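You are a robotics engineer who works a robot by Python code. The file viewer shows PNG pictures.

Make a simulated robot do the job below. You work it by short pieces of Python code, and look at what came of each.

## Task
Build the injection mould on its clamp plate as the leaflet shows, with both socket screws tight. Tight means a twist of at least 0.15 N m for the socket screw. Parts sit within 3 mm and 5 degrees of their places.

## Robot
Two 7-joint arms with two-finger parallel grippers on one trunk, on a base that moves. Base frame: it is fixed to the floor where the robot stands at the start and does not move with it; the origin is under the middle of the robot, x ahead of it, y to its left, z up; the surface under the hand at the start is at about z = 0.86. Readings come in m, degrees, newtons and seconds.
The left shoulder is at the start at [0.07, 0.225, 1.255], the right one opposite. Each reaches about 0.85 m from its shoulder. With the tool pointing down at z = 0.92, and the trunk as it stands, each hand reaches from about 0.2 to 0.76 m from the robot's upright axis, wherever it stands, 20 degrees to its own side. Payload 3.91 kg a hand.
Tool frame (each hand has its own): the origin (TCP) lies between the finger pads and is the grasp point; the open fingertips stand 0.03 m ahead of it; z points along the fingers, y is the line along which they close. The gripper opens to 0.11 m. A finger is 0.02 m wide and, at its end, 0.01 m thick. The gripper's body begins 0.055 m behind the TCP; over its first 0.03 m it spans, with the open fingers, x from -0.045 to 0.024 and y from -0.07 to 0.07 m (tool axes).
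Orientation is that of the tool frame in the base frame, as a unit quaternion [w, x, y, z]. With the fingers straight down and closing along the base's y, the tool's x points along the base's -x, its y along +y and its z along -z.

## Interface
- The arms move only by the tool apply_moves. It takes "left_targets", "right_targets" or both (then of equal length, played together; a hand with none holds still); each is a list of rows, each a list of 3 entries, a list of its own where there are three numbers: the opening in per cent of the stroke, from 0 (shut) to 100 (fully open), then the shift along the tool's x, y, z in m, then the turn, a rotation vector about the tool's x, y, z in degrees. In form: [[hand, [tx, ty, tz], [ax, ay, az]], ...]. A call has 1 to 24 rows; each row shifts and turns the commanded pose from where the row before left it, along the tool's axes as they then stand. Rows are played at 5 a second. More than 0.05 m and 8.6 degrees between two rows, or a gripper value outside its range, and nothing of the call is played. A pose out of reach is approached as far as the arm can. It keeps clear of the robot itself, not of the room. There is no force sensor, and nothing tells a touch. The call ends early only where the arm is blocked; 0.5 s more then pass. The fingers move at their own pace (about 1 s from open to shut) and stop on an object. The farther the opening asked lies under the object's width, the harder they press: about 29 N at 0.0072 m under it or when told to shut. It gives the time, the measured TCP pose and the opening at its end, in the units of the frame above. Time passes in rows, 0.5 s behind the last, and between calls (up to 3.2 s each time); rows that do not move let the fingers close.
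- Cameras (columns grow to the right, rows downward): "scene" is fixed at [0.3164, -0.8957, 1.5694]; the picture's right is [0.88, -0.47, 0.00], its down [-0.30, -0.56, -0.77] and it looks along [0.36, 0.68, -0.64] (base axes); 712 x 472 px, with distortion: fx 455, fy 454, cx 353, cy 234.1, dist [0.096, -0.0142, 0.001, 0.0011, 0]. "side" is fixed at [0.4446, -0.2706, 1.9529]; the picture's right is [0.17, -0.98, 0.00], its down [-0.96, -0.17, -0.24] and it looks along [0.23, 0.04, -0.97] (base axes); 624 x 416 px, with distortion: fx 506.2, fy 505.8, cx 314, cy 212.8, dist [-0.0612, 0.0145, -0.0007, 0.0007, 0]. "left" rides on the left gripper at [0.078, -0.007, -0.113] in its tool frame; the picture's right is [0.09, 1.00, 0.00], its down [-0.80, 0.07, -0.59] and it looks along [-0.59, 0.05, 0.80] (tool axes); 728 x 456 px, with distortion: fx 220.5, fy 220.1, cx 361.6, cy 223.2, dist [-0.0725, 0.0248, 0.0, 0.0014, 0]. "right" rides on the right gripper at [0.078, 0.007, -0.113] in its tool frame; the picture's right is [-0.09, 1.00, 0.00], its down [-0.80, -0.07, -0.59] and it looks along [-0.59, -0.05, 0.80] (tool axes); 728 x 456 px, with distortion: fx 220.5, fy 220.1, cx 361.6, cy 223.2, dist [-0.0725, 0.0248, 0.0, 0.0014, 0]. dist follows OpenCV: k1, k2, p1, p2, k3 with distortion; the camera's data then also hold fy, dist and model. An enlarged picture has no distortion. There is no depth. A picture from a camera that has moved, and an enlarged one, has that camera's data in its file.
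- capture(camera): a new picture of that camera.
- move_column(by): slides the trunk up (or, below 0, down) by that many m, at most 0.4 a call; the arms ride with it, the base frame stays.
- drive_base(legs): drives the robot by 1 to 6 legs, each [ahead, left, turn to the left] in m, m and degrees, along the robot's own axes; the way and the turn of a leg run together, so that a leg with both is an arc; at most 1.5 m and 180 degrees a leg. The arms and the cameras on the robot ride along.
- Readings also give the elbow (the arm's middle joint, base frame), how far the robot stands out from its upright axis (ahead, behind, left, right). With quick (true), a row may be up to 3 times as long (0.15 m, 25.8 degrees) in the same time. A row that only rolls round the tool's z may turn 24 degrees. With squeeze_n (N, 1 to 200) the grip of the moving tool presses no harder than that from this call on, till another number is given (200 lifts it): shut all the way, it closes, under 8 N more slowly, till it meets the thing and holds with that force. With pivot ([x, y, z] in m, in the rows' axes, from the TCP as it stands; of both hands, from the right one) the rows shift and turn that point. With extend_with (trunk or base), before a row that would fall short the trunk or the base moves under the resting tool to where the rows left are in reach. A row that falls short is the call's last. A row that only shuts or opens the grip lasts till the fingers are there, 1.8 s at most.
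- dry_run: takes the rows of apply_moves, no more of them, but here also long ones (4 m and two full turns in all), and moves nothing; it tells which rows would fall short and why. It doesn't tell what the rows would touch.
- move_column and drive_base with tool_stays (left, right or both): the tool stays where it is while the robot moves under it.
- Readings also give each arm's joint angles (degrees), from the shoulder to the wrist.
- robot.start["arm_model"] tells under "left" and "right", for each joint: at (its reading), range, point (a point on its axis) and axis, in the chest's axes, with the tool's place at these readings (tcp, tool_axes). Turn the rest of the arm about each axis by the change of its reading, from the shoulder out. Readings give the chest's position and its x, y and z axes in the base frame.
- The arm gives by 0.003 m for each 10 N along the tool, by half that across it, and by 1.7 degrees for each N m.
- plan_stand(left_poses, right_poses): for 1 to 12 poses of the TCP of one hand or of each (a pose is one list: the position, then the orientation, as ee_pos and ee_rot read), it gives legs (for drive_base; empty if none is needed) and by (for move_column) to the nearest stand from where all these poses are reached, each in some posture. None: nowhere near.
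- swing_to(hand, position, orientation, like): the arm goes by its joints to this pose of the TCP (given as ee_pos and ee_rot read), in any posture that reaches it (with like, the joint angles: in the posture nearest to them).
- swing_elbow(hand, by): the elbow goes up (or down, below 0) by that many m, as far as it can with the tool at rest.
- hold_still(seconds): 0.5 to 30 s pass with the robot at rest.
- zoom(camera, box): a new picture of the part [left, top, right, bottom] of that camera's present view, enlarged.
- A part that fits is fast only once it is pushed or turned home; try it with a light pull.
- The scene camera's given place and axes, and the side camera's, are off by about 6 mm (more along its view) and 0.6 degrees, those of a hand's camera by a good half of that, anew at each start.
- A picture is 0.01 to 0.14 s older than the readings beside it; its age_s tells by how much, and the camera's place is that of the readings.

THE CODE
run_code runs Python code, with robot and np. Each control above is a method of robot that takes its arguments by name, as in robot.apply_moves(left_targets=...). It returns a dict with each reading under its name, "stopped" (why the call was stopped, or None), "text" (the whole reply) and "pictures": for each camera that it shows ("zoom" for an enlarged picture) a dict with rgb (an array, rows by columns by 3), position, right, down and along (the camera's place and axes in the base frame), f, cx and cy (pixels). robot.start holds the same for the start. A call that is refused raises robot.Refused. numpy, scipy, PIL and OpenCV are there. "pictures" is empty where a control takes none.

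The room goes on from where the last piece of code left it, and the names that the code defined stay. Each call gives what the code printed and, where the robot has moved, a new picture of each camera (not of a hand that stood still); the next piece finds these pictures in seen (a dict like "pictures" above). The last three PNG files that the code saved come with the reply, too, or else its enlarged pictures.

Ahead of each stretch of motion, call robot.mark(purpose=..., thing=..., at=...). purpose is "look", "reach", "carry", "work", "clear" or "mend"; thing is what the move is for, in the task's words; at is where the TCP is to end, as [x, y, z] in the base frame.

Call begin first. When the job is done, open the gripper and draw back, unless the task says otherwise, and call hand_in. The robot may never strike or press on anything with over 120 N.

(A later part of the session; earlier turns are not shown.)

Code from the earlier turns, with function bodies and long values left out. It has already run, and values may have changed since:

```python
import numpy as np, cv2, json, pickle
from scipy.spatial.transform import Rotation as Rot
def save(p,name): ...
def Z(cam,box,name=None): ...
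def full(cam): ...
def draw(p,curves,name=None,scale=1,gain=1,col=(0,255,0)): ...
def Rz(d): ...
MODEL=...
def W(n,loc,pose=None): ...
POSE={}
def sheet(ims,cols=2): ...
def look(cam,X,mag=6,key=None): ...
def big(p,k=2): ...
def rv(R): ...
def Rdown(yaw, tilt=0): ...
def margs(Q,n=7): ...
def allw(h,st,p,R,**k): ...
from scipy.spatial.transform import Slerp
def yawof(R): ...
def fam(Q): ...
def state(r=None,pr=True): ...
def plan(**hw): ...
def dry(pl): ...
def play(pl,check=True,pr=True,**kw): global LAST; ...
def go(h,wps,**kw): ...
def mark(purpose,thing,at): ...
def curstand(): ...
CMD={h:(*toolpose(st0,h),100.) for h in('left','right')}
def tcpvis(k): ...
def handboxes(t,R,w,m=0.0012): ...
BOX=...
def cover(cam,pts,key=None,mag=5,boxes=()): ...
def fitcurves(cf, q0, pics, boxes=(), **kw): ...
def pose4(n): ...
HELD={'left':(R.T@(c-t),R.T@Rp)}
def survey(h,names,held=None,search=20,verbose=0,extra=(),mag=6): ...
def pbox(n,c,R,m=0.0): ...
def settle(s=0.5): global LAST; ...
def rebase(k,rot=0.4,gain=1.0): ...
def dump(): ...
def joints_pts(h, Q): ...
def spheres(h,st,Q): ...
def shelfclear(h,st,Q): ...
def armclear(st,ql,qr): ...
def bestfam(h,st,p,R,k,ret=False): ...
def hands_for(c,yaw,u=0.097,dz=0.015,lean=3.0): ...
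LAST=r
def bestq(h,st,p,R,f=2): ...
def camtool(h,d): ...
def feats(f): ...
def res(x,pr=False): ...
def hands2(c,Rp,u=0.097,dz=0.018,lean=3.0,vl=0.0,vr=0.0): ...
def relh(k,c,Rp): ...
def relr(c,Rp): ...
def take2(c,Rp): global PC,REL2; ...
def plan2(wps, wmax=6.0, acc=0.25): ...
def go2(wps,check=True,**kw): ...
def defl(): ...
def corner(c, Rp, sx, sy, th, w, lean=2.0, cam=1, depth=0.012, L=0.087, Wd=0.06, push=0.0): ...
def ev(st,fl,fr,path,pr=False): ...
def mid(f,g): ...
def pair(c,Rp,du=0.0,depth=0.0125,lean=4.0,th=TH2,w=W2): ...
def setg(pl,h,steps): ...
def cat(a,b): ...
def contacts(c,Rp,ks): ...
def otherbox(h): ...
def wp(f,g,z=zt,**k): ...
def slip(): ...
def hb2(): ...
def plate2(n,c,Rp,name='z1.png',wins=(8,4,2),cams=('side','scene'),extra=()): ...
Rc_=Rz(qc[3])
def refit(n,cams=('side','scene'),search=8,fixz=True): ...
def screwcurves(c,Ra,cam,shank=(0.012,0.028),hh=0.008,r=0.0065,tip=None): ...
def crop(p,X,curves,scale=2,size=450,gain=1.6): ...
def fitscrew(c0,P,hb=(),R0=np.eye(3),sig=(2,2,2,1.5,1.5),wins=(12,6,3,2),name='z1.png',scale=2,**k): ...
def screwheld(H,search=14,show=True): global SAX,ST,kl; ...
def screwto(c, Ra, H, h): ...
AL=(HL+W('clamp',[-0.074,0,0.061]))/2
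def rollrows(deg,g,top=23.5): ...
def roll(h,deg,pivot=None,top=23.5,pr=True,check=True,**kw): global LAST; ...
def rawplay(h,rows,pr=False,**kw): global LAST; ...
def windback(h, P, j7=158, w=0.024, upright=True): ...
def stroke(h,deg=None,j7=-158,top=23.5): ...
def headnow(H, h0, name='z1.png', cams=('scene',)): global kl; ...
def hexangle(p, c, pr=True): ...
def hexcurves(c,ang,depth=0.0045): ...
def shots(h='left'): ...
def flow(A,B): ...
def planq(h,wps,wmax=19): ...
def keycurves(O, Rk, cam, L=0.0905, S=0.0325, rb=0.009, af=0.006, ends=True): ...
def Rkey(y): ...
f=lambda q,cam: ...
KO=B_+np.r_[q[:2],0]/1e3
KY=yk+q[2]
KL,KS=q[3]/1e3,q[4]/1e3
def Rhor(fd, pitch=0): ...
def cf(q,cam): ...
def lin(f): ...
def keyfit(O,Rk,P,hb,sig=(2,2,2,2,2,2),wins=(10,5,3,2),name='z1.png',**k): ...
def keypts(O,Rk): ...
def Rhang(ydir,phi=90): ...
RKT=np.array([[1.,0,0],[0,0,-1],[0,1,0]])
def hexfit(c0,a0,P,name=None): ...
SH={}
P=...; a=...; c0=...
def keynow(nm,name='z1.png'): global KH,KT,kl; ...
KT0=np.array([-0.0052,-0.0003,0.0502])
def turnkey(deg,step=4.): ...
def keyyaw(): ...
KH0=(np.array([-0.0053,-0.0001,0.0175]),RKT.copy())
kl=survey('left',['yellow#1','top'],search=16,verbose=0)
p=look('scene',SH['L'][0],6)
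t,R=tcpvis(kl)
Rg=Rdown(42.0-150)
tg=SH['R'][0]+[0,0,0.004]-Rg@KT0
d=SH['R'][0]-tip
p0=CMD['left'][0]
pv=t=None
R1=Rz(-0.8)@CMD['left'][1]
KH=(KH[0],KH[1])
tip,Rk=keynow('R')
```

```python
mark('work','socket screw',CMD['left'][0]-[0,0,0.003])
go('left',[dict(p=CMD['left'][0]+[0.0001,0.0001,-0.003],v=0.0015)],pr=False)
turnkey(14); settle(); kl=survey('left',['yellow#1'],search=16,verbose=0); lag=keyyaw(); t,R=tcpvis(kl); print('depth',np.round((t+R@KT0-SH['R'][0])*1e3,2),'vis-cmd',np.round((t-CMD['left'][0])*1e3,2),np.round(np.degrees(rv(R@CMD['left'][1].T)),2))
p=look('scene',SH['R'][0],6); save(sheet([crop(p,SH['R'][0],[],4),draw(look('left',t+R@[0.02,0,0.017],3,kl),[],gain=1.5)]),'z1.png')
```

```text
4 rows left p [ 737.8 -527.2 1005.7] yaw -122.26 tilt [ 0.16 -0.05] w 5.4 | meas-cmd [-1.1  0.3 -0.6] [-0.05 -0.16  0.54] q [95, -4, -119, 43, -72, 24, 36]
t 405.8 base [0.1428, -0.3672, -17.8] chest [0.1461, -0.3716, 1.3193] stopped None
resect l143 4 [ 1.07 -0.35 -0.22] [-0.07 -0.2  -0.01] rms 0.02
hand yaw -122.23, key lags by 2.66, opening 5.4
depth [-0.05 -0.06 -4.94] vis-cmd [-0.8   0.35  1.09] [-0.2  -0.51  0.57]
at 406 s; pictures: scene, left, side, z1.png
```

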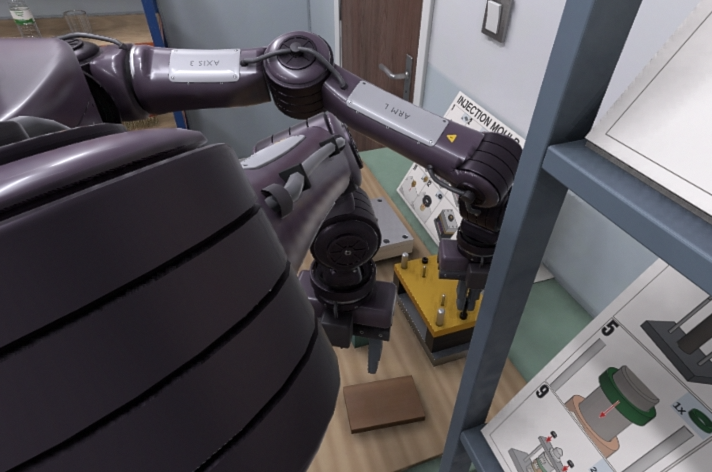

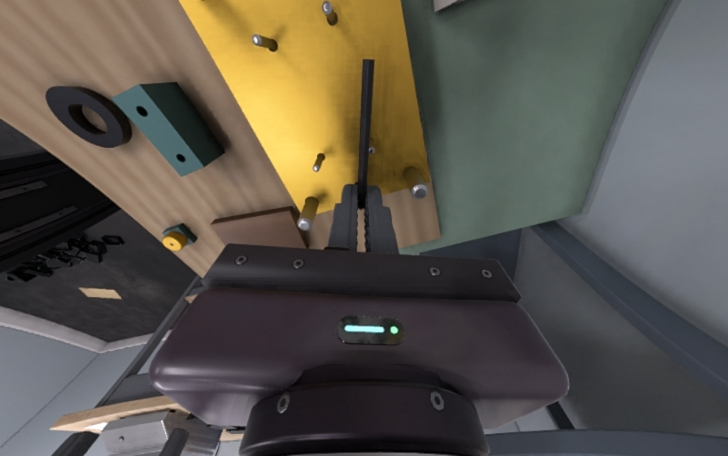

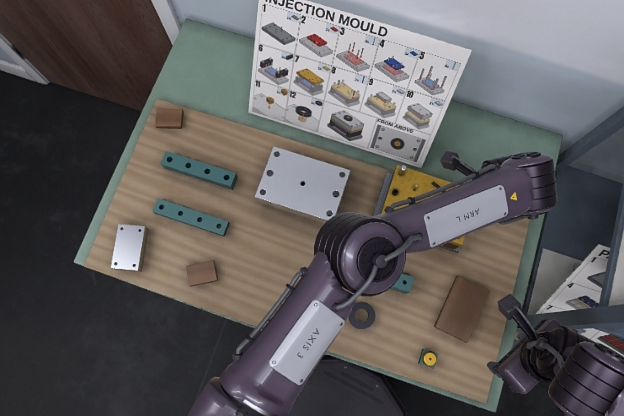

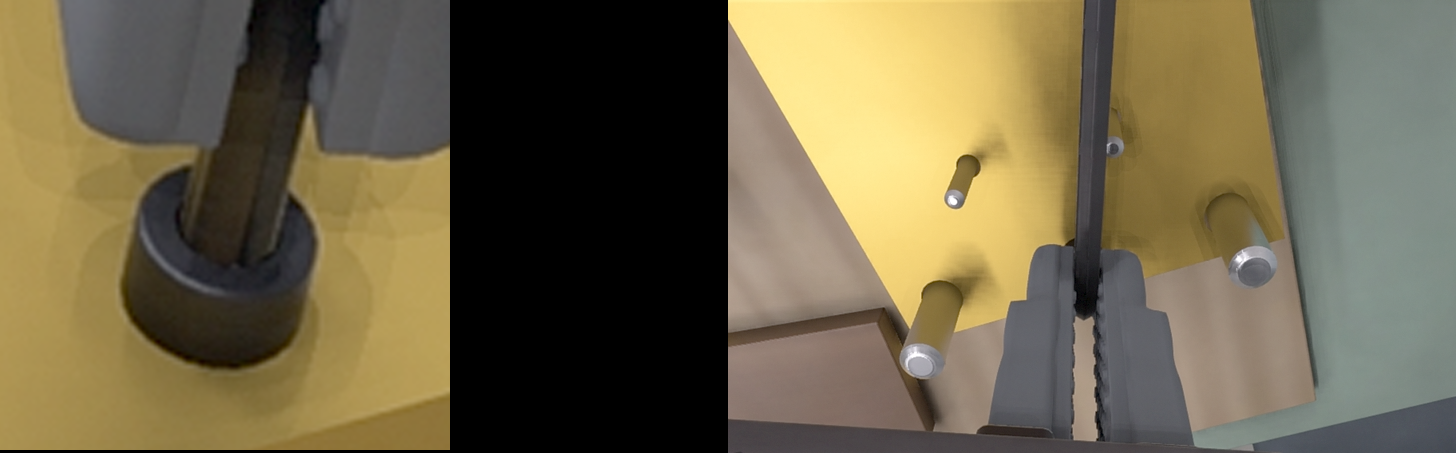

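```python
turnkey(2); kl=survey('left',['yellow#1'],search=16,verbose=0); lag=keyyaw(); t,R=tcpvis(kl); print('give',np.round(np.degrees(rv(R@CMD['left'][1].T)),2))
turnkey(-4.5,step=2.5); p0=CMD['left'][0]
mark('carry','hex key',KO+[0,0,0.03])
go('left',[dict(p=p0+[0,0,0.008],v=0.004),dict(p=p0+[0,0,0.02],v=0.012)])
print('right socket now',hexangle(look('scene',SH['R'][0],6),SH['R'][0]),'(was 37.2 by this camera)')
def keyplace(alpha,dl_=-0.008):
    Rk=Rhang(KY,90-alpha); e2=np.cross([0,0,1.],Rkey(KY)[:,0]); best=None
    for b in np.arange(0,25,0.25):
        Rb=Rot.from_rotvec(e2*np.radians(b)).as_matrix()@Rk
        if Rb[2,0]*KL<Rb[2,1]*KS: break
    tip=KO+Rkey(KY)@[dl_,KS-0.003,0]; tip[2]=0.8713+0.0035; O=tip-Rb[:,1]*KS
    R=Rb@KH0[1].T; return O-R@KH0[0],R,O,Rb,b
def boxpts(b,n=7):
    c,R,h=b; g=np.stack(np.meshgrid(*[np.linspace(-1,1,n)]*3),-1).reshape(-1,3); return c+(g*h)@R.T
def gap(B_,b):
    X=np.vstack([boxpts(x) for x in B_]); d=np.maximum(np.abs((X-b[0])@b[1])-b[2],0); return np.linalg.norm(d,axis=1).min()*1e3
st=curstand()
for al in(40,45,50):
    p,R,O,Rb,b=keyplace(al); B_=handboxes(p,R,0.012,m=0.001); Q=allw('left',st,p,R); F=fam(Q); m=margs(Q); i=np.where(F==2)[0][m[F==2].argmax()] if (F==2).any() else None
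    print(al,b,np.round(p,4),'lowest',[round((boxpts(x)[:,2].min()-0.8713)*1e3,1) for x in B_],[round(gap(B_,pbox(n,*pose4(n))),1) for n in('core','ejr','prack')],None if i is None else (np.round(Q[i]),m[i]))
```

```text
1 rows left p [ 737.9 -527.3 1005.7] yaw -123.95 tilt [ 0.41 -0.04] w 5.6 | meas-cmd [-1.2  0.3 -0.6] [-0.04 -0.41  0.85] q [95, -4, -120, 43, -72, 25, 34]
t 406.7 base [0.1428, -0.3673, -17.8] chest [0.1462, -0.3714, 1.3192] stopped None
resect l144 5 [-1.   -0.63  1.11] [-0.08  0.03  0.15] rms 0.19
hand yaw -123.85, key lags by 2.90, opening 5.6
give [-0.1  -0.44  0.95]
2 rows left p [ 738.1 -527.5 1005.7] yaw -120.51 tilt [-0.21  0.14] w 5.3 | meas-cmd [-0.6 -0.1 -0.6] [ 0.14  0.21 -0.21] q [95, -5, -119, 41, -73, 25, 36]
t 407.3 base [0.1429, -0.3673, -17.8] chest [0.1465, -0.3715, 1.3193] stopped None
4 rows left p [ 739.  -528.5 1026.3] yaw -120.41 tilt [-0.11  0.2 ] w 5.3 | meas-cmd [ 0.3 -1.1 -0. ] [ 0.2   0.11 -0.11] q [97, -4, -118, 43, -75, 25, 36]
t 408.6 base [0.1428, -0.3673, -17.8] chest [0.1486, -0.3722, 1.3195] stopped None
flat at 34.2 deg, amp 32.8
right socket now 34.22062751974532 (was 37.2 by this camera)
40 15.5 [0.6977 0.0765 0.9105] lowest [np.float64(28.6), np.float64(70.9), np.float64(2.8), np.float64(18.7), np.float64(16.5), np.float64(35.4)] [np.float64(18.4), np.float64(11.0), np.float64(12.4)] (array([  58.,   98., -110.,   86.,    4.,   18.,   14.]), np.float64(37.017799524561156))
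45 14.25 [0.6943 0.0756 0.908 ] lowest [np.float64(19.0), np.float64(63.9), np.float64(1.1), np.float64(15.2), np.float64(16.1), np.float64(33.7)] [np.float64(15.9), np.float64(6.5), np.float64(14.7)] (array([  56.,   98., -114.,   87.,   14.,   14.,   15.]), np.float64(33.13764088279015))
50 13.0 [0.6911 0.0746 0.9051] lowest [np.float64(9.0), np.float64(56.3), np.float64(-0.8), np.float64(11.6), np.float64(15.7), np.float64(31.7)] [np.float64(13.1), np.float64(3.0), np.float64(16.9)] (array([  57.,   96., -119.,   88.,   24.,   11.,   15.]), np.float64(27.61958686163524))
at 409 s; pictures: scene, left, side, 2399_zoom.png, 2400_zoom.png, 2406_zoom.png
```

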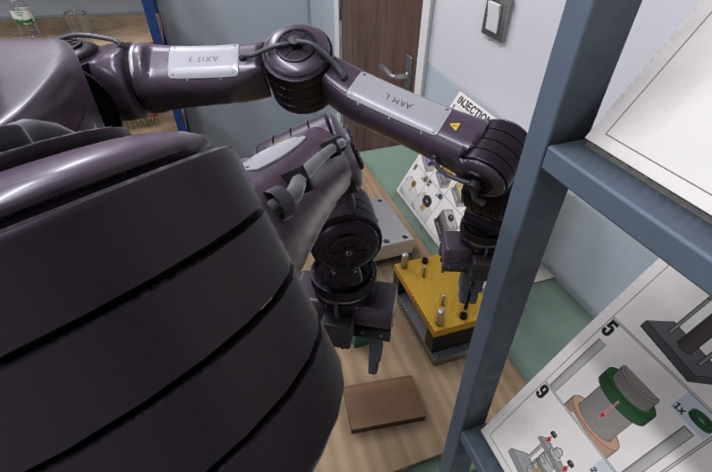

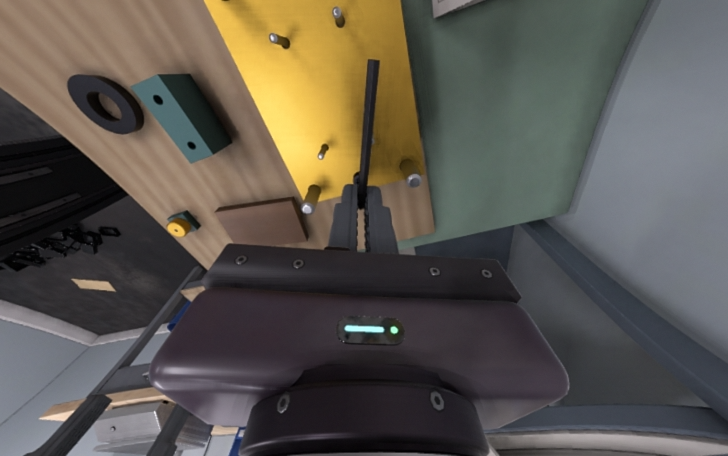

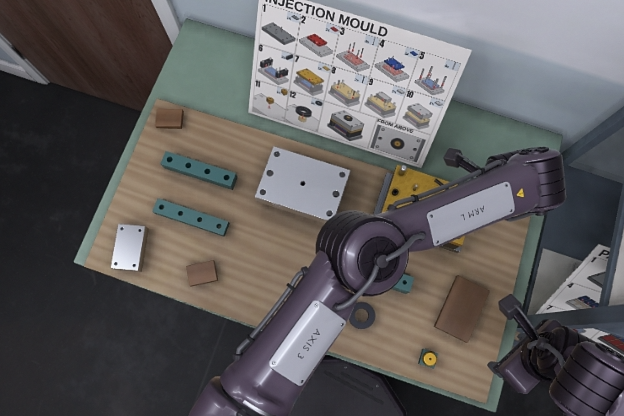

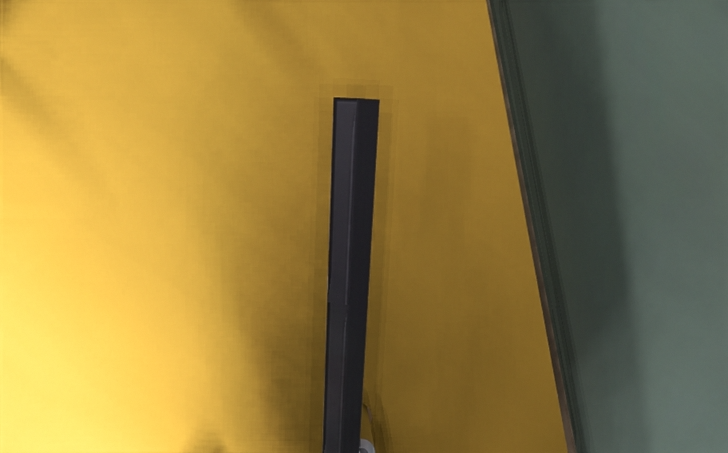

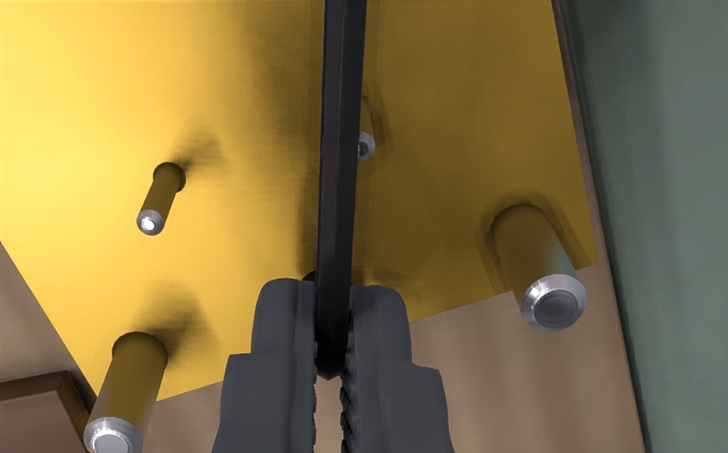

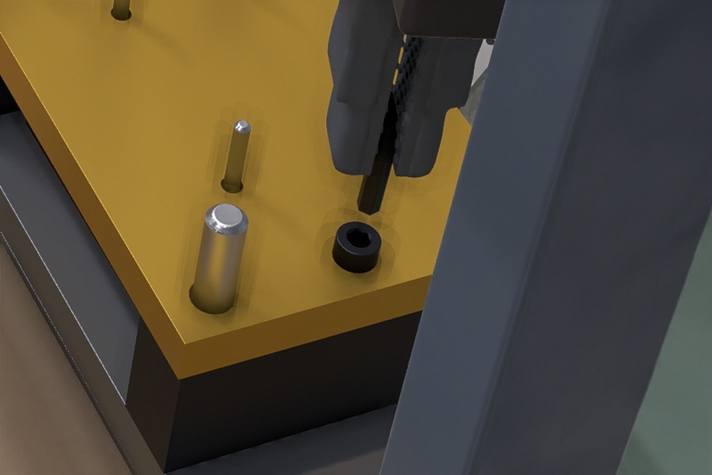

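```python
pK,RK,OK_,Rb,b=keyplace(42); p0,R0,g=CMD['left']; Ra_=Rdown(-104)
def sl(A,B_,f): return Slerp([0,1],Rot.from_matrix([A,B_]))(f).as_matrix()
wps=[dict(p=np.r_[p0[:2]+[0,0.004],1.055],v=0.03,b=0.015),dict(p=[0.745,-0.36,1.057],R=Ra_,b=0.05),dict(p=[0.718,-0.10,1.005],R=sl(Ra_,RK,0.55),b=0.06),dict(p=pK+[0,-0.005,0.05],R=RK,b=0.03),dict(p=pK+[0,0,0.011],v=0.02)]
pl=plan(left=wps)
def keyboxes(p,R):
    O=p+R@KH0[0]; return [(O+R[:,0]*KL/2,R,np.array([KL/2+0.003,0.0035,0.0035])),(O+R[:,2]*KS/2,R,np.array([0.0035,0.0035,KS/2]))]
obs={n:pbox(n,*pose4(n)) for n in('core','ejr','prack','top','srack')}; obs['mould']=(W('clamp',[0,0,0.048]),Rc_,np.array([0.087,0.06,0.0485]))
for i,(p,R,g) in enumerate(pl['left']):
    B_=handboxes(p,R,0.006,m=0.001)+keyboxes(p,R); G={n:gap(B_,b_) for n,b_ in obs.items()}; n=min(G,key=G.get); print(i,np.round(p*1e3),n,round(G[n]),end=' | ')
print(); print(dry(pl))
```

```text
0 [ 739. -525. 1040.] mould 0 | 1 [ 739. -504. 1055.] mould 15 | 2 [ 741. -461. 1056.] mould 16 | 3 [ 743. -417. 1056.] mould 17 | 4 [ 744. -373. 1055.] mould 16 | 5 [ 742. -329. 1050.] mould 32 | 6 [ 737. -286. 1042.] top 68 | 7 [ 733. -243. 1034.] top 59 | 8 [ 728. -199. 1025.] top 51 | 9 [ 724. -156. 1016.] top 43 | 10 [ 719. -113. 1007.] top 35 | 11 [714. -71. 997.] top 30 | 12 [709. -28. 986.] prack 41 | 13 [704.  14. 975.] prack 32 | 14 [699.  51. 964.] prack 26 | 15 [697.  68. 950.] prack 18 | 16 [696.  75. 932.] prack 11 | 17 [696.  76. 921.] prack 11 | 
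every row is in reach
at 409 s; pictures: scene, side
```

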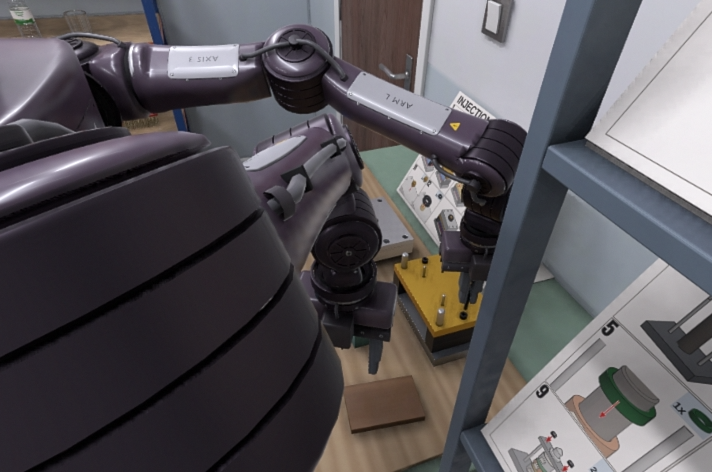

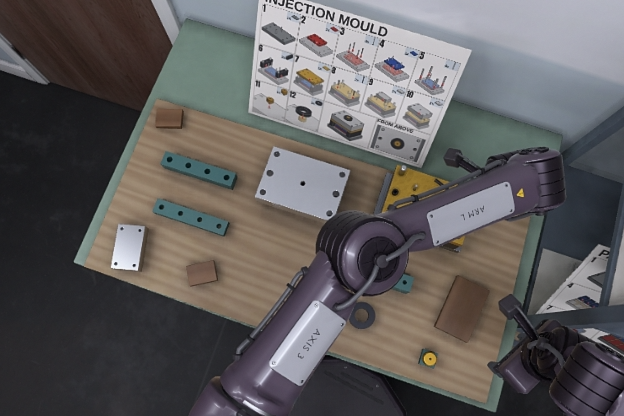

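```python
mark('carry','hex key',pK)
play(pl,check=False); settle()
kl=survey('left',['prack','ejr','core'],search=20,verbose=0); t,R=tcpvis(kl); print('off target',np.round((t-pK)*1e3,2),np.round(np.degrees(rv(R@RK.T)),2))
hb=handboxes(t,R,0.0062,m=0); O0,Rk0=t+R@KH0[0],R@Rz(-1)@KH0[1]
O,Rk=keyfit(O0,Rk0,cover('left',keypts(O0,Rk0),kl,3,hb)+[look('side',O0+Rk0[:,0]*0.03,6)],hb,sig=(1,1,1,1,1,1),wins=(8,4,2))
print('tip',np.round((O+Rk[:,1]*KS)*1e3,1),'end',np.round((O+Rk[:,0]*KL)*1e3,1))
```

```text
18 rows left p [694.8  76.9 920.6] yaw -99.72 tilt [ 35.84 -17.38] w 5.3 | meas-cmd [-1.5  0.8  0.1] [-0.04  0.11  0.06] q [110, 110, -141, 88, -18, 15, -4]
t 413.2 base [0.1428, -0.3673, -17.8] chest [0.1479, -0.3684, 1.3161] stopped None
resect l145 4 [-0.23 -0.97 -0.29] [-0.03 -0.34 -0.12] rms 0.21
off target [-0.62  0.33 11.16] [-0.15 -0.18 -0.02]
fit [ 0.17 -0.03 -0.06  1.54  1.07  0.66] sd [0.08 0.04 0.08 0.12 0.15 0.1 ] inl [(41, 71), (41, 71), (22, 23)]
tip [726.2  56.9 885.4] end [718.5 153.9 886.6]
at 414 s; pictures: scene, left, side, z1.png
```

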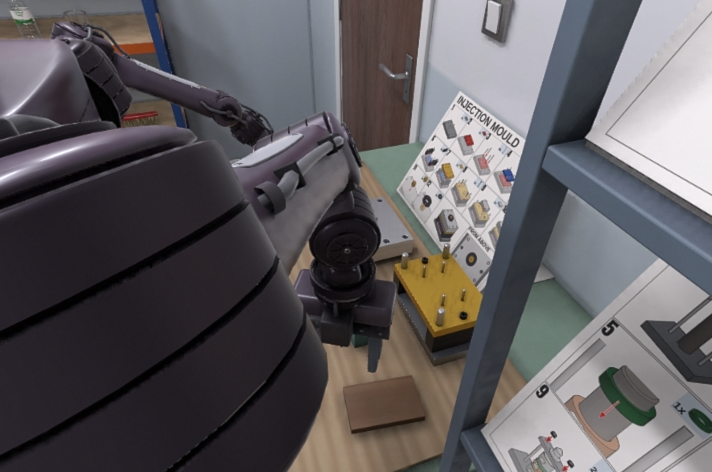

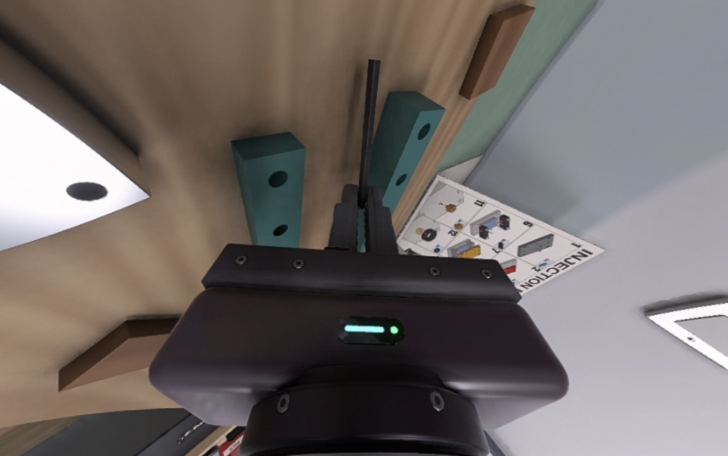

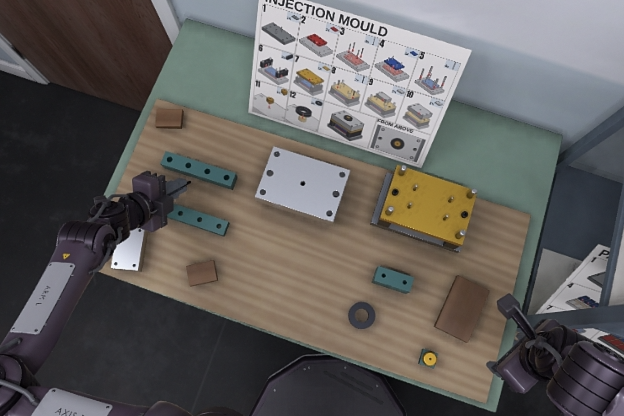

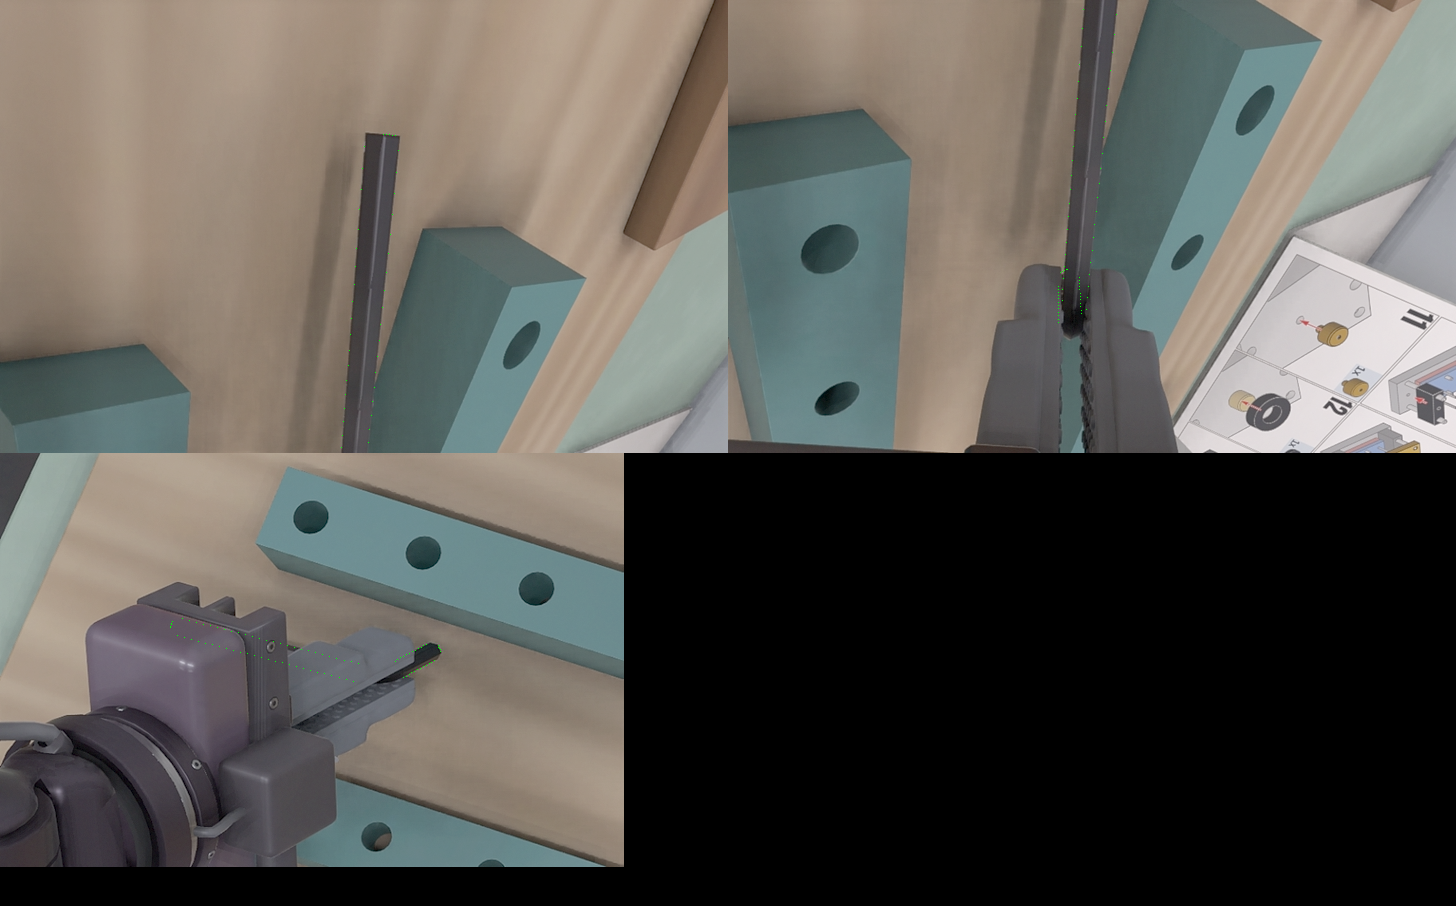

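```python
import inspect
import types
out=[]
for n,v in list(globals().items()):
    if isinstance(v,types.FunctionType):
        try: out.append(n+str(inspect.signature(v)))
        except Exception as e: out.append(n)
print('; '.join(out))
print(list(POSE.keys())); print(list(MODEL.keys())); print(list(BOX.keys())); print(HELD)
state()
```

```text
save(p, name); Z(cam, box, name=None); least_squares(fun, x0, jac='2-point', bounds=(-inf, inf), method='trf', ftol=1e-08, xtol=1e-08, gtol=1e-08, x_scale=None, loss='linear', f_scale=1.0, diff_step=None, tr_solver=None, tr_options=None, jac_sparsity=None, max_nfev=None, verbose=0, args=(), kwargs=None, callback=None, workers=None); camR(p); Kof(p); nrm(p, uv); pix(p, n); ray(p, uv); proj(p, X); onz(p, uv, z); tri(obs); q2R(q); R2q(R); T(a, u, b, v); map_coordinates(input, coordinates, output=None, order=3, mode='constant', cval=0.0, prefilter=True); gaussian_filter(input, sigma, order=0, output=None, mode='reflect', cval=0.0, truncate=4.0, *, radius=None, axes=None); full(cam); ZX(cam, X, mag=6, name=None, base=None); fimg(p); samp(p, uv); edges(p, uv, nv, win, sign=0); circ(X, r, n=48, a=None, R=None); fitcirc(p, X, r, search=12, win=3, fixr=False, arc=None, sign=0); ortho(ps, c, size, z, res=0.00025, yaw=0); draw(p, curves, name=None, scale=1, gain=1, col=(0, 255, 0)); Rz(d); W(n, loc, pose=None); o2w(u, v, z); quad(a, b, r, z=0); mdl(n); cor(p, d=None, e=None); meta(p); zoomat(cam, X, mag, base); observe(cam, names, key=None, search=8, mag=6, add=True, skip=(), verbose=True, minf=0.8, show=None); BA(free=None, cams=('side', 'scene', 'left', 'right'), verbose=True, obs=None); fitpose(L, X); seg(a, b, n=14, m=0.08); boxedges(c, R, L, Wd, T, cam, n=14); sil(a, b, r, cam, n=12); arc(X, r, a0=0, a1=360, n=32, R=None); fit(fun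, q0, pics, wins=(6, 3, 2), sig=None, name=None, gain=1.5, ming=3.0, verbose=True, mask=None); sheet(ims, cols=2); look(cam, X, mag=6, key=None); fun(q, p); TT(*a); big(p, k=2); gam(a, g=1.6); hz(c, uv); isect(a, b); dl(X); rod(a, t); FK(h, q); rv(R); IK(h, p, R, q0, it=80, marg=2, center=0.0); Rdown(yaw, tilt=0); fromdl(d, l, z=0); chest(st); IKw(h, st, p, R, q0, **k); margin(h, q); best_posture(h, st, p, R, seeds=None); _Rx(t); _Ry(t); allik(h, p, R, step=2); margs(Q, n=7); allw(h, st, p, R, **k); toolpose(r, h); intool(p, h, r); onx(p, uv, x, ax=0); mU(h, st, d, l, z, R, fam='U', n=6); res(x, pr=False); rows_from(p0, R0, poses); yawof(R); tiltof(R); pct(w); emu(st, p, R); fam(Q); mF(h, st, d, l, z, R, k=2, n=6, step=2, ret=False); LD(n, loc); state(r=None, pr=True); sync(r, hands=('left', 'right')); dense(start, wps, n=60); timing(ds, acc=0.4, wmax=8.0, nmin=1); pick(d, idx); plan(**hw); dry(pl); play(pl, check=True, pr=True, **kw); go(h, wps, **kw); grip(h, w, **kw); mark(purpose, thing, at); legto(st); curstand(); newkey(h); blank(); tips(t, R, w, a=0.0098, z=0.03); fingercurves(t, R, w, a=0.0098, z=0.03); crop(p, X, curves, scale=2, size=450, gain=1.6); nomR(h); nomT(h); tcpvis(k); rebase(k, rot=0.4, gain=1.0); resect(k, verbose=True); hitbox(X, o, c, R, h); handboxes(t, R, w, m=0.0012); visible(X, o, boxes); cut(curves, o, boxes); T6(q, c0, R0); partcurves(n, c, R, cam, vis=None, shrink=0.00012); cover(cam, pts, key=None, mag=5, boxes=()); fitcurves(cf, q0, pics, boxes=(), **kw); fitpart(n, c0, R0, pics, boxes=(), sig=(3, 3, 3, 2, 2, 2), wins=(14, 7, 3, 2), **kw); partpts(n, c, R); pose4(n); show(c, R); toolfor(h, c, Rp); survey(h, names, held=None, search=20, verbose=0, extra=(), mag=6); held_pose(h, n, k, mag=4, name='z1.png', extra=(), **kw); rel(c, Rp, n='clamp');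 pbox(n, c, R, m=0.0); want(n, loc, yaw=0); shifted(h, c, Rp, cd, Rd, gain=1.0); retri(*a); half(c, r, R, cam, side, span=75, n=14); Rtilt(a, b); pincurves(c, Rr, cam, r=0.005, hh=0.003, up=0.036); pinpose(k, loc, ref='red#1', wins=(5, 3, 2), extra=(), h='left', cams=('scene',), sig=(2, 1, 0.5, 1, 0.5)); to_ej(i, zup=0.052); rodtop(loc, r, length=0.05, ref='clamp', cams=('side', 'scene'), name=None, boxes=(), wins=(6, 3, 2), key=None, ch=0.0012); pick_ej(loc); seat_ej(loc); settle(s=0.5); both(h, n, k, cams=('side', 'scene'), name='z2.png', extra=()); to_pil(i); pick_pil(loc, via=None, L=0.1142, bias=(0, 0, 0), cams=()); topcurves(c, Ra, cam, r, rf, chh, length); pilcurves(c, Ra, cam, L=0.1142, r=0.006, ch=0.002); pilpose(k, loc, wins=(8, 4, 2), cams=(), sig=(1, 1, 0.6, 1, 0.5), h='left', hide=0); endtarget(k, c, cd, h='left'); seat_pil(loc); cf(q, cam); piltop(loc, cams, key=None, boxes=(), name=None); thread(h, n, c, Rp, k, loc, ztip, yaw=0, dep=8, refs=None, **kw); resect_edges(k, parts, boxes=(), mag=2.5, name='z2.png', wins=(8, 4, 2)); fixedpose(h, n, k, cams=('side', 'scene'), name='z1.png', sig=(1.5, 1.5, 1.5, 0.4, 0.4, 0.5), extra=()); dump(); joints_pts(h, Q); spheres(h, st, Q); shelfclear(h, st, Q); armclear(st, ql, qr); hands_for(c, yaw, u=0.097, dz=0.015, lean=3.0); bestfam(h, st, p, R, k, ret=False); bestq(h, st, p, R, f=2); camtool(h, d); feats(f); hands2(c, Rp, u=0.097, dz=0.018, lean=3.0, vl=0.0, vr=0.0); relh(k, c, Rp); relr(c, Rp); take2(c, Rp); plan2(wps, wmax=6.0, acc=0.25); go2(wps, check=True, **kw); defl(); corner(c, Rp, sx, sy, th, w, lean=2.0, cam=1, depth=0.012, L=0.087, Wd=0.06, push=0.0); ev(st, fl, fr, path, pr=False); mid(f, g); pair(c, Rp, du=0.0, depth=0.0125, lean=4.0, th=28, w=0.068); setg(pl, h, steps); cat(a, b); contacts(c, Rp, ks); otherbox(h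); wp(f, g, z=1.036, **k); slip(); hb2(); plate2(n, c, Rp, name='z1.png', wins=(8, 4, 2), cams=('side', 'scene'), extra=()); refit(n, cams=('side', 'scene'), search=8, fixz=True); screwcurves(c, Ra, cam, shank=(0.012, 0.028), hh=0.008, r=0.0065, tip=None); fitscrew(c0, P, hb=(), R0=array([[1., 0., 0.],
       [0., 1., 0.],
       [0., 0., 1.]]), sig=(2, 2, 2, 1.5, 1.5), wins=(12, 6, 3, 2), name='z1.png', scale=2, **k); screwheld(H, search=14, show=True); screwto(c, Ra, H, h); rollrows(deg, g, top=23.5); roll(h, deg, pivot=None, top=23.5, pr=True, check=True, **kw); rawplay(h, rows, pr=False, **kw); windback(h, P, j7=158, w=0.024, upright=True); stroke(h, deg=None, j7=-158, top=23.5); headnow(H, h0, name='z1.png', cams=('scene',)); hexangle(p, c, pr=True); hexcurves(c, ang, depth=0.0045); shots(h='left'); flow(A, B); planq(h, wps, wmax=19); keycurves(O, Rk, cam, L=0.0905, S=0.0325, rb=0.009, af=0.006, ends=True); Rkey(y); Rhor(fd, pitch=0); lin(f); keyfit(O, Rk, P, hb, sig=(2, 2, 2, 2, 2, 2), wins=(10, 5, 3, 2), name='z1.png', **k); keypts(O, Rk); Rhang(ydir, phi=90); hexfit(c0, a0, P, name=None); keynow(nm, name='z1.png'); turnkey(deg, step=4.0); keyyaw(); keyplace(alpha, dl_=-0.008); boxpts(b, n=7); gap(B_, b); sl(A, B_, f); keyboxes(p, R)
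['clamp', 'top', 'yellow', 'red', 'blue', 'core', 'spA', 'spB', 'ejr', 'red#1', 'blue#1', 'spB#1', 'srack', 'spB#2', 'yellow#0', 'yellow#1', 'prack']
['clamp', 'top', 'yellow', 'red', 'blue', 'core', 'spA', 'spB', 'ejr', 'srack', 'prack']
['clamp', 'yellow', 'top', 'red', 'blue', 'core', 'spA', 'spB', 'ejr', 'srack', 'prack']
{'left': (array([-0.0898, -0.0052,  0.0234]), array([[-0.8812, -0.4681, -0.0658],
       [-0.4714,  0.8806,  0.049 ],
       [ 0.035 ,  0.0742, -0.9966]])), 'right': (array([ 0.0874, -0.0075,  0.0241]), array([[-0.8589,  0.507 ,  0.0727],
       [ 0.5108,  0.8584,  0.0485],
       [-0.0378,  0.0787, -0.9962]]))}
left p [694.8  76.7 920.7] yaw -99.72 tilt [ 35.85 -17.51] w 5.3 | meas-cmd [-1.5  0.6  0.2] [-0.23  0.1   0.07] q [110, 110, -141, 88, -18, 15, -4]
right p [ 473.6 -594.9 1111.9] yaw -129.84 tilt [ 0.35 -0.21] w 60.4 | meas-cmd [1.5 1.2 2. ] [-0.26  0.01  0.1 ] q [130, 32, -121, 125, -64, 22, -69]
t 413.7 base [0.1428, -0.3673, -17.8] chest [0.1479, -0.3685, 1.3161] stopped None
at 414 s; pictures: none, as the robot has not moved
```

```python
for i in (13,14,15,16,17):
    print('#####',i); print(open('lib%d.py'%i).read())
save(big(full('scene'),2),'a.png'); save(big(full('side'),2),'b.png'); save(big(full('left'),2),'c.png')
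```

```text
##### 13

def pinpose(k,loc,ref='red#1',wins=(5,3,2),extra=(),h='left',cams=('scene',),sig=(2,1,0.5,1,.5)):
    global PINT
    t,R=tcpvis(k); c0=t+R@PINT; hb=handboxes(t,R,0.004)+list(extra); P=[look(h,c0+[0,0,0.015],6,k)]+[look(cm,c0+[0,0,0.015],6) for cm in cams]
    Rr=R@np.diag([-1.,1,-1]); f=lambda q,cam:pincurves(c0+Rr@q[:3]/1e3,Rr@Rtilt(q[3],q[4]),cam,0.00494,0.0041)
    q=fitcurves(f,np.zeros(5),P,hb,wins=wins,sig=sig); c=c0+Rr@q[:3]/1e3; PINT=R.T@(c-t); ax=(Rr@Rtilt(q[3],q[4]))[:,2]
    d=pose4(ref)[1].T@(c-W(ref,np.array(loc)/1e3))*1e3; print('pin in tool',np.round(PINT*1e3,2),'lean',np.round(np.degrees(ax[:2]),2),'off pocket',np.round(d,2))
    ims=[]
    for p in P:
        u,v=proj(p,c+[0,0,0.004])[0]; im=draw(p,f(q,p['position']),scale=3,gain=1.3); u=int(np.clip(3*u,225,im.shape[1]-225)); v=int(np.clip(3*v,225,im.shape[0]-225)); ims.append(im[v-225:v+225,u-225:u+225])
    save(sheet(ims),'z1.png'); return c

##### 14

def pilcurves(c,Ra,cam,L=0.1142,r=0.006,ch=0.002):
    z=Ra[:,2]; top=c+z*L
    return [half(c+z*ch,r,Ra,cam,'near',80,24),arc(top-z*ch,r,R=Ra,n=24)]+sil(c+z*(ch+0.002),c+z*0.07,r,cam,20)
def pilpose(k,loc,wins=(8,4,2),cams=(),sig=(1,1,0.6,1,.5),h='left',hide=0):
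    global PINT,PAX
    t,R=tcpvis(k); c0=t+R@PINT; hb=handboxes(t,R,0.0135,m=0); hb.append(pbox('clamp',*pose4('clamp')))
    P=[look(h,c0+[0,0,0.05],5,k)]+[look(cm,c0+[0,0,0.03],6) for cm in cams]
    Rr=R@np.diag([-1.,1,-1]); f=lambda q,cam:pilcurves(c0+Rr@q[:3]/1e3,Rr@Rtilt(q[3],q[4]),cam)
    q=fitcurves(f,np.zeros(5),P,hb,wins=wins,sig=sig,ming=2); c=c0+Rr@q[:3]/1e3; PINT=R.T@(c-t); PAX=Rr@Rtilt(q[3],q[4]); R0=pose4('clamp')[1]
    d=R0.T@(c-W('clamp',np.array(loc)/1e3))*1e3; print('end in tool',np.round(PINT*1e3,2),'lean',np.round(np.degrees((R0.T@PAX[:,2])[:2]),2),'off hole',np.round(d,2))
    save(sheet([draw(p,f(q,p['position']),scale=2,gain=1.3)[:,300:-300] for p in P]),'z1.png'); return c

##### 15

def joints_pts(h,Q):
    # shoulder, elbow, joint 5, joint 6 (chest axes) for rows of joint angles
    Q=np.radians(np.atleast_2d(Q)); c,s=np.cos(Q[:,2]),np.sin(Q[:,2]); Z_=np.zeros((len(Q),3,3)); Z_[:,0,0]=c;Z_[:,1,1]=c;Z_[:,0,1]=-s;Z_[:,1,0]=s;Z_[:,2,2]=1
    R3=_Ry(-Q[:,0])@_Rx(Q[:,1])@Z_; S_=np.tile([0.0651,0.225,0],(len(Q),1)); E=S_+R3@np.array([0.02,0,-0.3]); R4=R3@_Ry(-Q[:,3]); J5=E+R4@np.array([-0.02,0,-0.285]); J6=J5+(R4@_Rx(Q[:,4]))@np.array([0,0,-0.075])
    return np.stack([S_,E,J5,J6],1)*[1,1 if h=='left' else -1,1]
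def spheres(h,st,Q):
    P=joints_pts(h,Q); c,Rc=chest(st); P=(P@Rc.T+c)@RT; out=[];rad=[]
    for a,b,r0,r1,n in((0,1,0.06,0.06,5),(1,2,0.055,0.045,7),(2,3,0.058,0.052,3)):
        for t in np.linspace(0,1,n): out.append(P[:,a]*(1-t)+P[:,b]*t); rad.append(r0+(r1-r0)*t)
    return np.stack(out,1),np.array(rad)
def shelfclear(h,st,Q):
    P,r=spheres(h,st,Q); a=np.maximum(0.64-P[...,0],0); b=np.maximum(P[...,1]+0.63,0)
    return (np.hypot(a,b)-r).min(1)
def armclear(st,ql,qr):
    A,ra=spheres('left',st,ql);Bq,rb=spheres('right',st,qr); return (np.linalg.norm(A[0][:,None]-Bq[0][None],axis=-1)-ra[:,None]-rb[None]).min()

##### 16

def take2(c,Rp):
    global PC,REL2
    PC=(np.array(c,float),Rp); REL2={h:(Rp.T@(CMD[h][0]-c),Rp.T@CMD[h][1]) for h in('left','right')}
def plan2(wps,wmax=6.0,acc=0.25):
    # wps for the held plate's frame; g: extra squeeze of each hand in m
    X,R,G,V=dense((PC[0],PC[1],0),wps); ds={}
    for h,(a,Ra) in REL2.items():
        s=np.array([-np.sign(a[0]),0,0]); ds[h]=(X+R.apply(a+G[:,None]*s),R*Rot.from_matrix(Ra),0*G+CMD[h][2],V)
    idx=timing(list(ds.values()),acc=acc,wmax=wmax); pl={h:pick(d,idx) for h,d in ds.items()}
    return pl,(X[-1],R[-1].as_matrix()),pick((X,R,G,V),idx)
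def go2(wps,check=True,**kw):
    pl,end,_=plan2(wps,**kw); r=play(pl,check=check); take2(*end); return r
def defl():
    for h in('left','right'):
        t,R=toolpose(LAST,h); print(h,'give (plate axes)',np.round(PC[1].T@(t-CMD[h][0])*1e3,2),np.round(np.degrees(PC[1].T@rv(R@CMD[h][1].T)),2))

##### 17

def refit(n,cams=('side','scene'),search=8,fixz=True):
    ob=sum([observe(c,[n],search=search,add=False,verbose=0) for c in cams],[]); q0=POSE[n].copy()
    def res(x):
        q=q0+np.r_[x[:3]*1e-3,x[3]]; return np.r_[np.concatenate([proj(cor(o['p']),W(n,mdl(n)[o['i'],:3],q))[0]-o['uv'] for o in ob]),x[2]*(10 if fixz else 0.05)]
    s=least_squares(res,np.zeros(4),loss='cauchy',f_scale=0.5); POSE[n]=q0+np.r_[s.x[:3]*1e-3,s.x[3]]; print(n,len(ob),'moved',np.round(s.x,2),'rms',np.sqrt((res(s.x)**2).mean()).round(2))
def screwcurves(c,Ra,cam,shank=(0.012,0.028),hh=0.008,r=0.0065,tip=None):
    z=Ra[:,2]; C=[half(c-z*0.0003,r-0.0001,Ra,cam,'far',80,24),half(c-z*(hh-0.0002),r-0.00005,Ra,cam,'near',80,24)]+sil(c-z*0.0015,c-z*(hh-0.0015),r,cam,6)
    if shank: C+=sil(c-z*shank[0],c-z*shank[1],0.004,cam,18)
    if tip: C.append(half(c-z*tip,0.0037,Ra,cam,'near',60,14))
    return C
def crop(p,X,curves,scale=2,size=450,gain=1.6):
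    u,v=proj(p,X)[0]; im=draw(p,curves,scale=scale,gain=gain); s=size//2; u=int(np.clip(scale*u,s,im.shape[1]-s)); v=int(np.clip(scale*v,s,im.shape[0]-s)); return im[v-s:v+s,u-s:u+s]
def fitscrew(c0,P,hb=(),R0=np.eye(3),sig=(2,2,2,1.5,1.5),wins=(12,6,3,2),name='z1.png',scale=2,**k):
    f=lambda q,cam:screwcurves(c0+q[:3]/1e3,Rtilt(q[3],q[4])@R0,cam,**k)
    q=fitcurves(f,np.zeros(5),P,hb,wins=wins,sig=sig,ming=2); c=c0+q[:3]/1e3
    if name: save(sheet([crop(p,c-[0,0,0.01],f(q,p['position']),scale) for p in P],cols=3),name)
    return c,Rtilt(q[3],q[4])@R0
at 414 s; pictures: a.png, b.png, c.png
```

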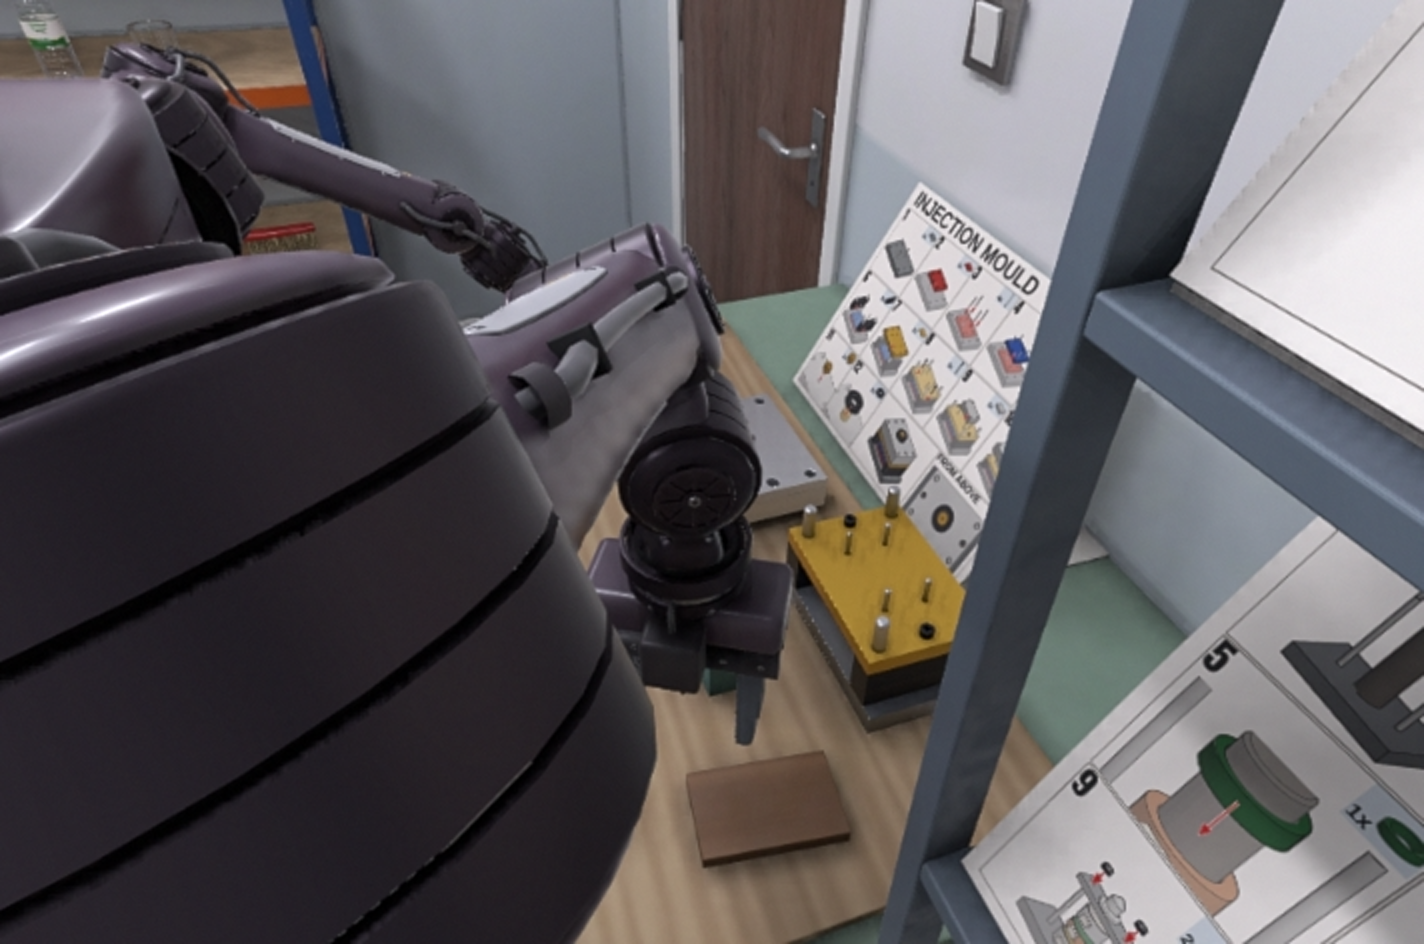

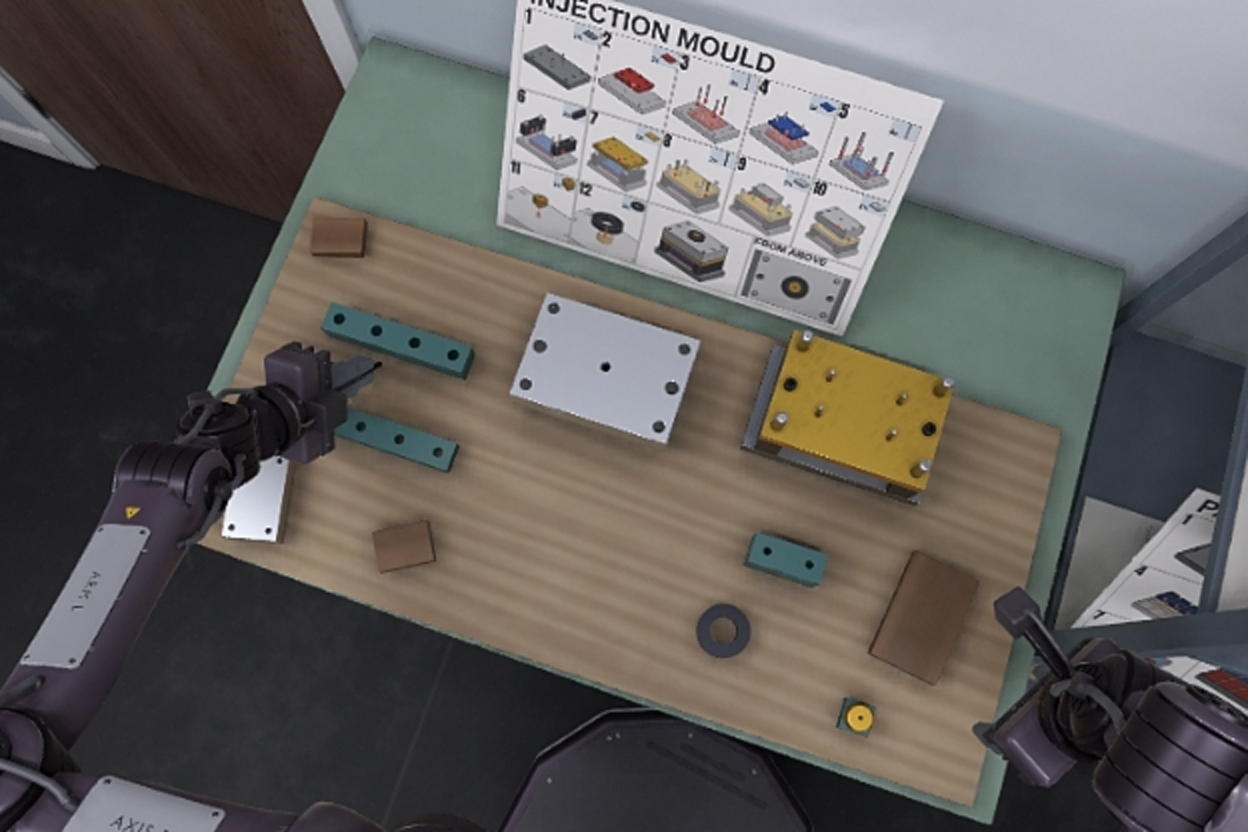

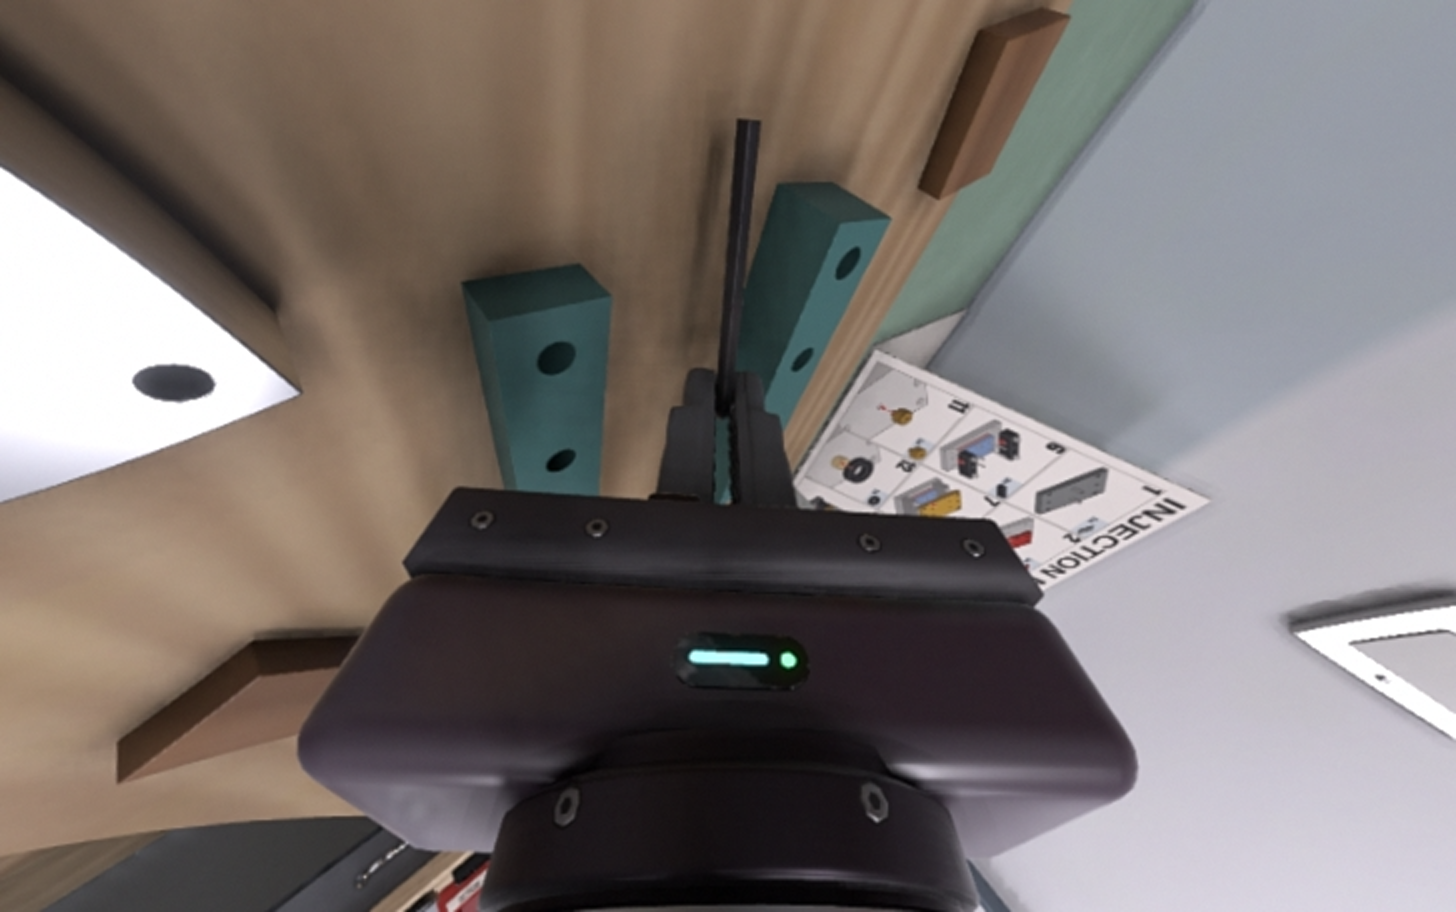

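```python
save(big(Z('side',[350,75,454,144]),2),'a.png'); save(big(Z('side',[245,75,349,144]),2),'b.png'); save(big(Z('side',[320,100,434,176]),2),'c.png')
```

```text
at 414 s; pictures: a.png, b.png, c.png
```

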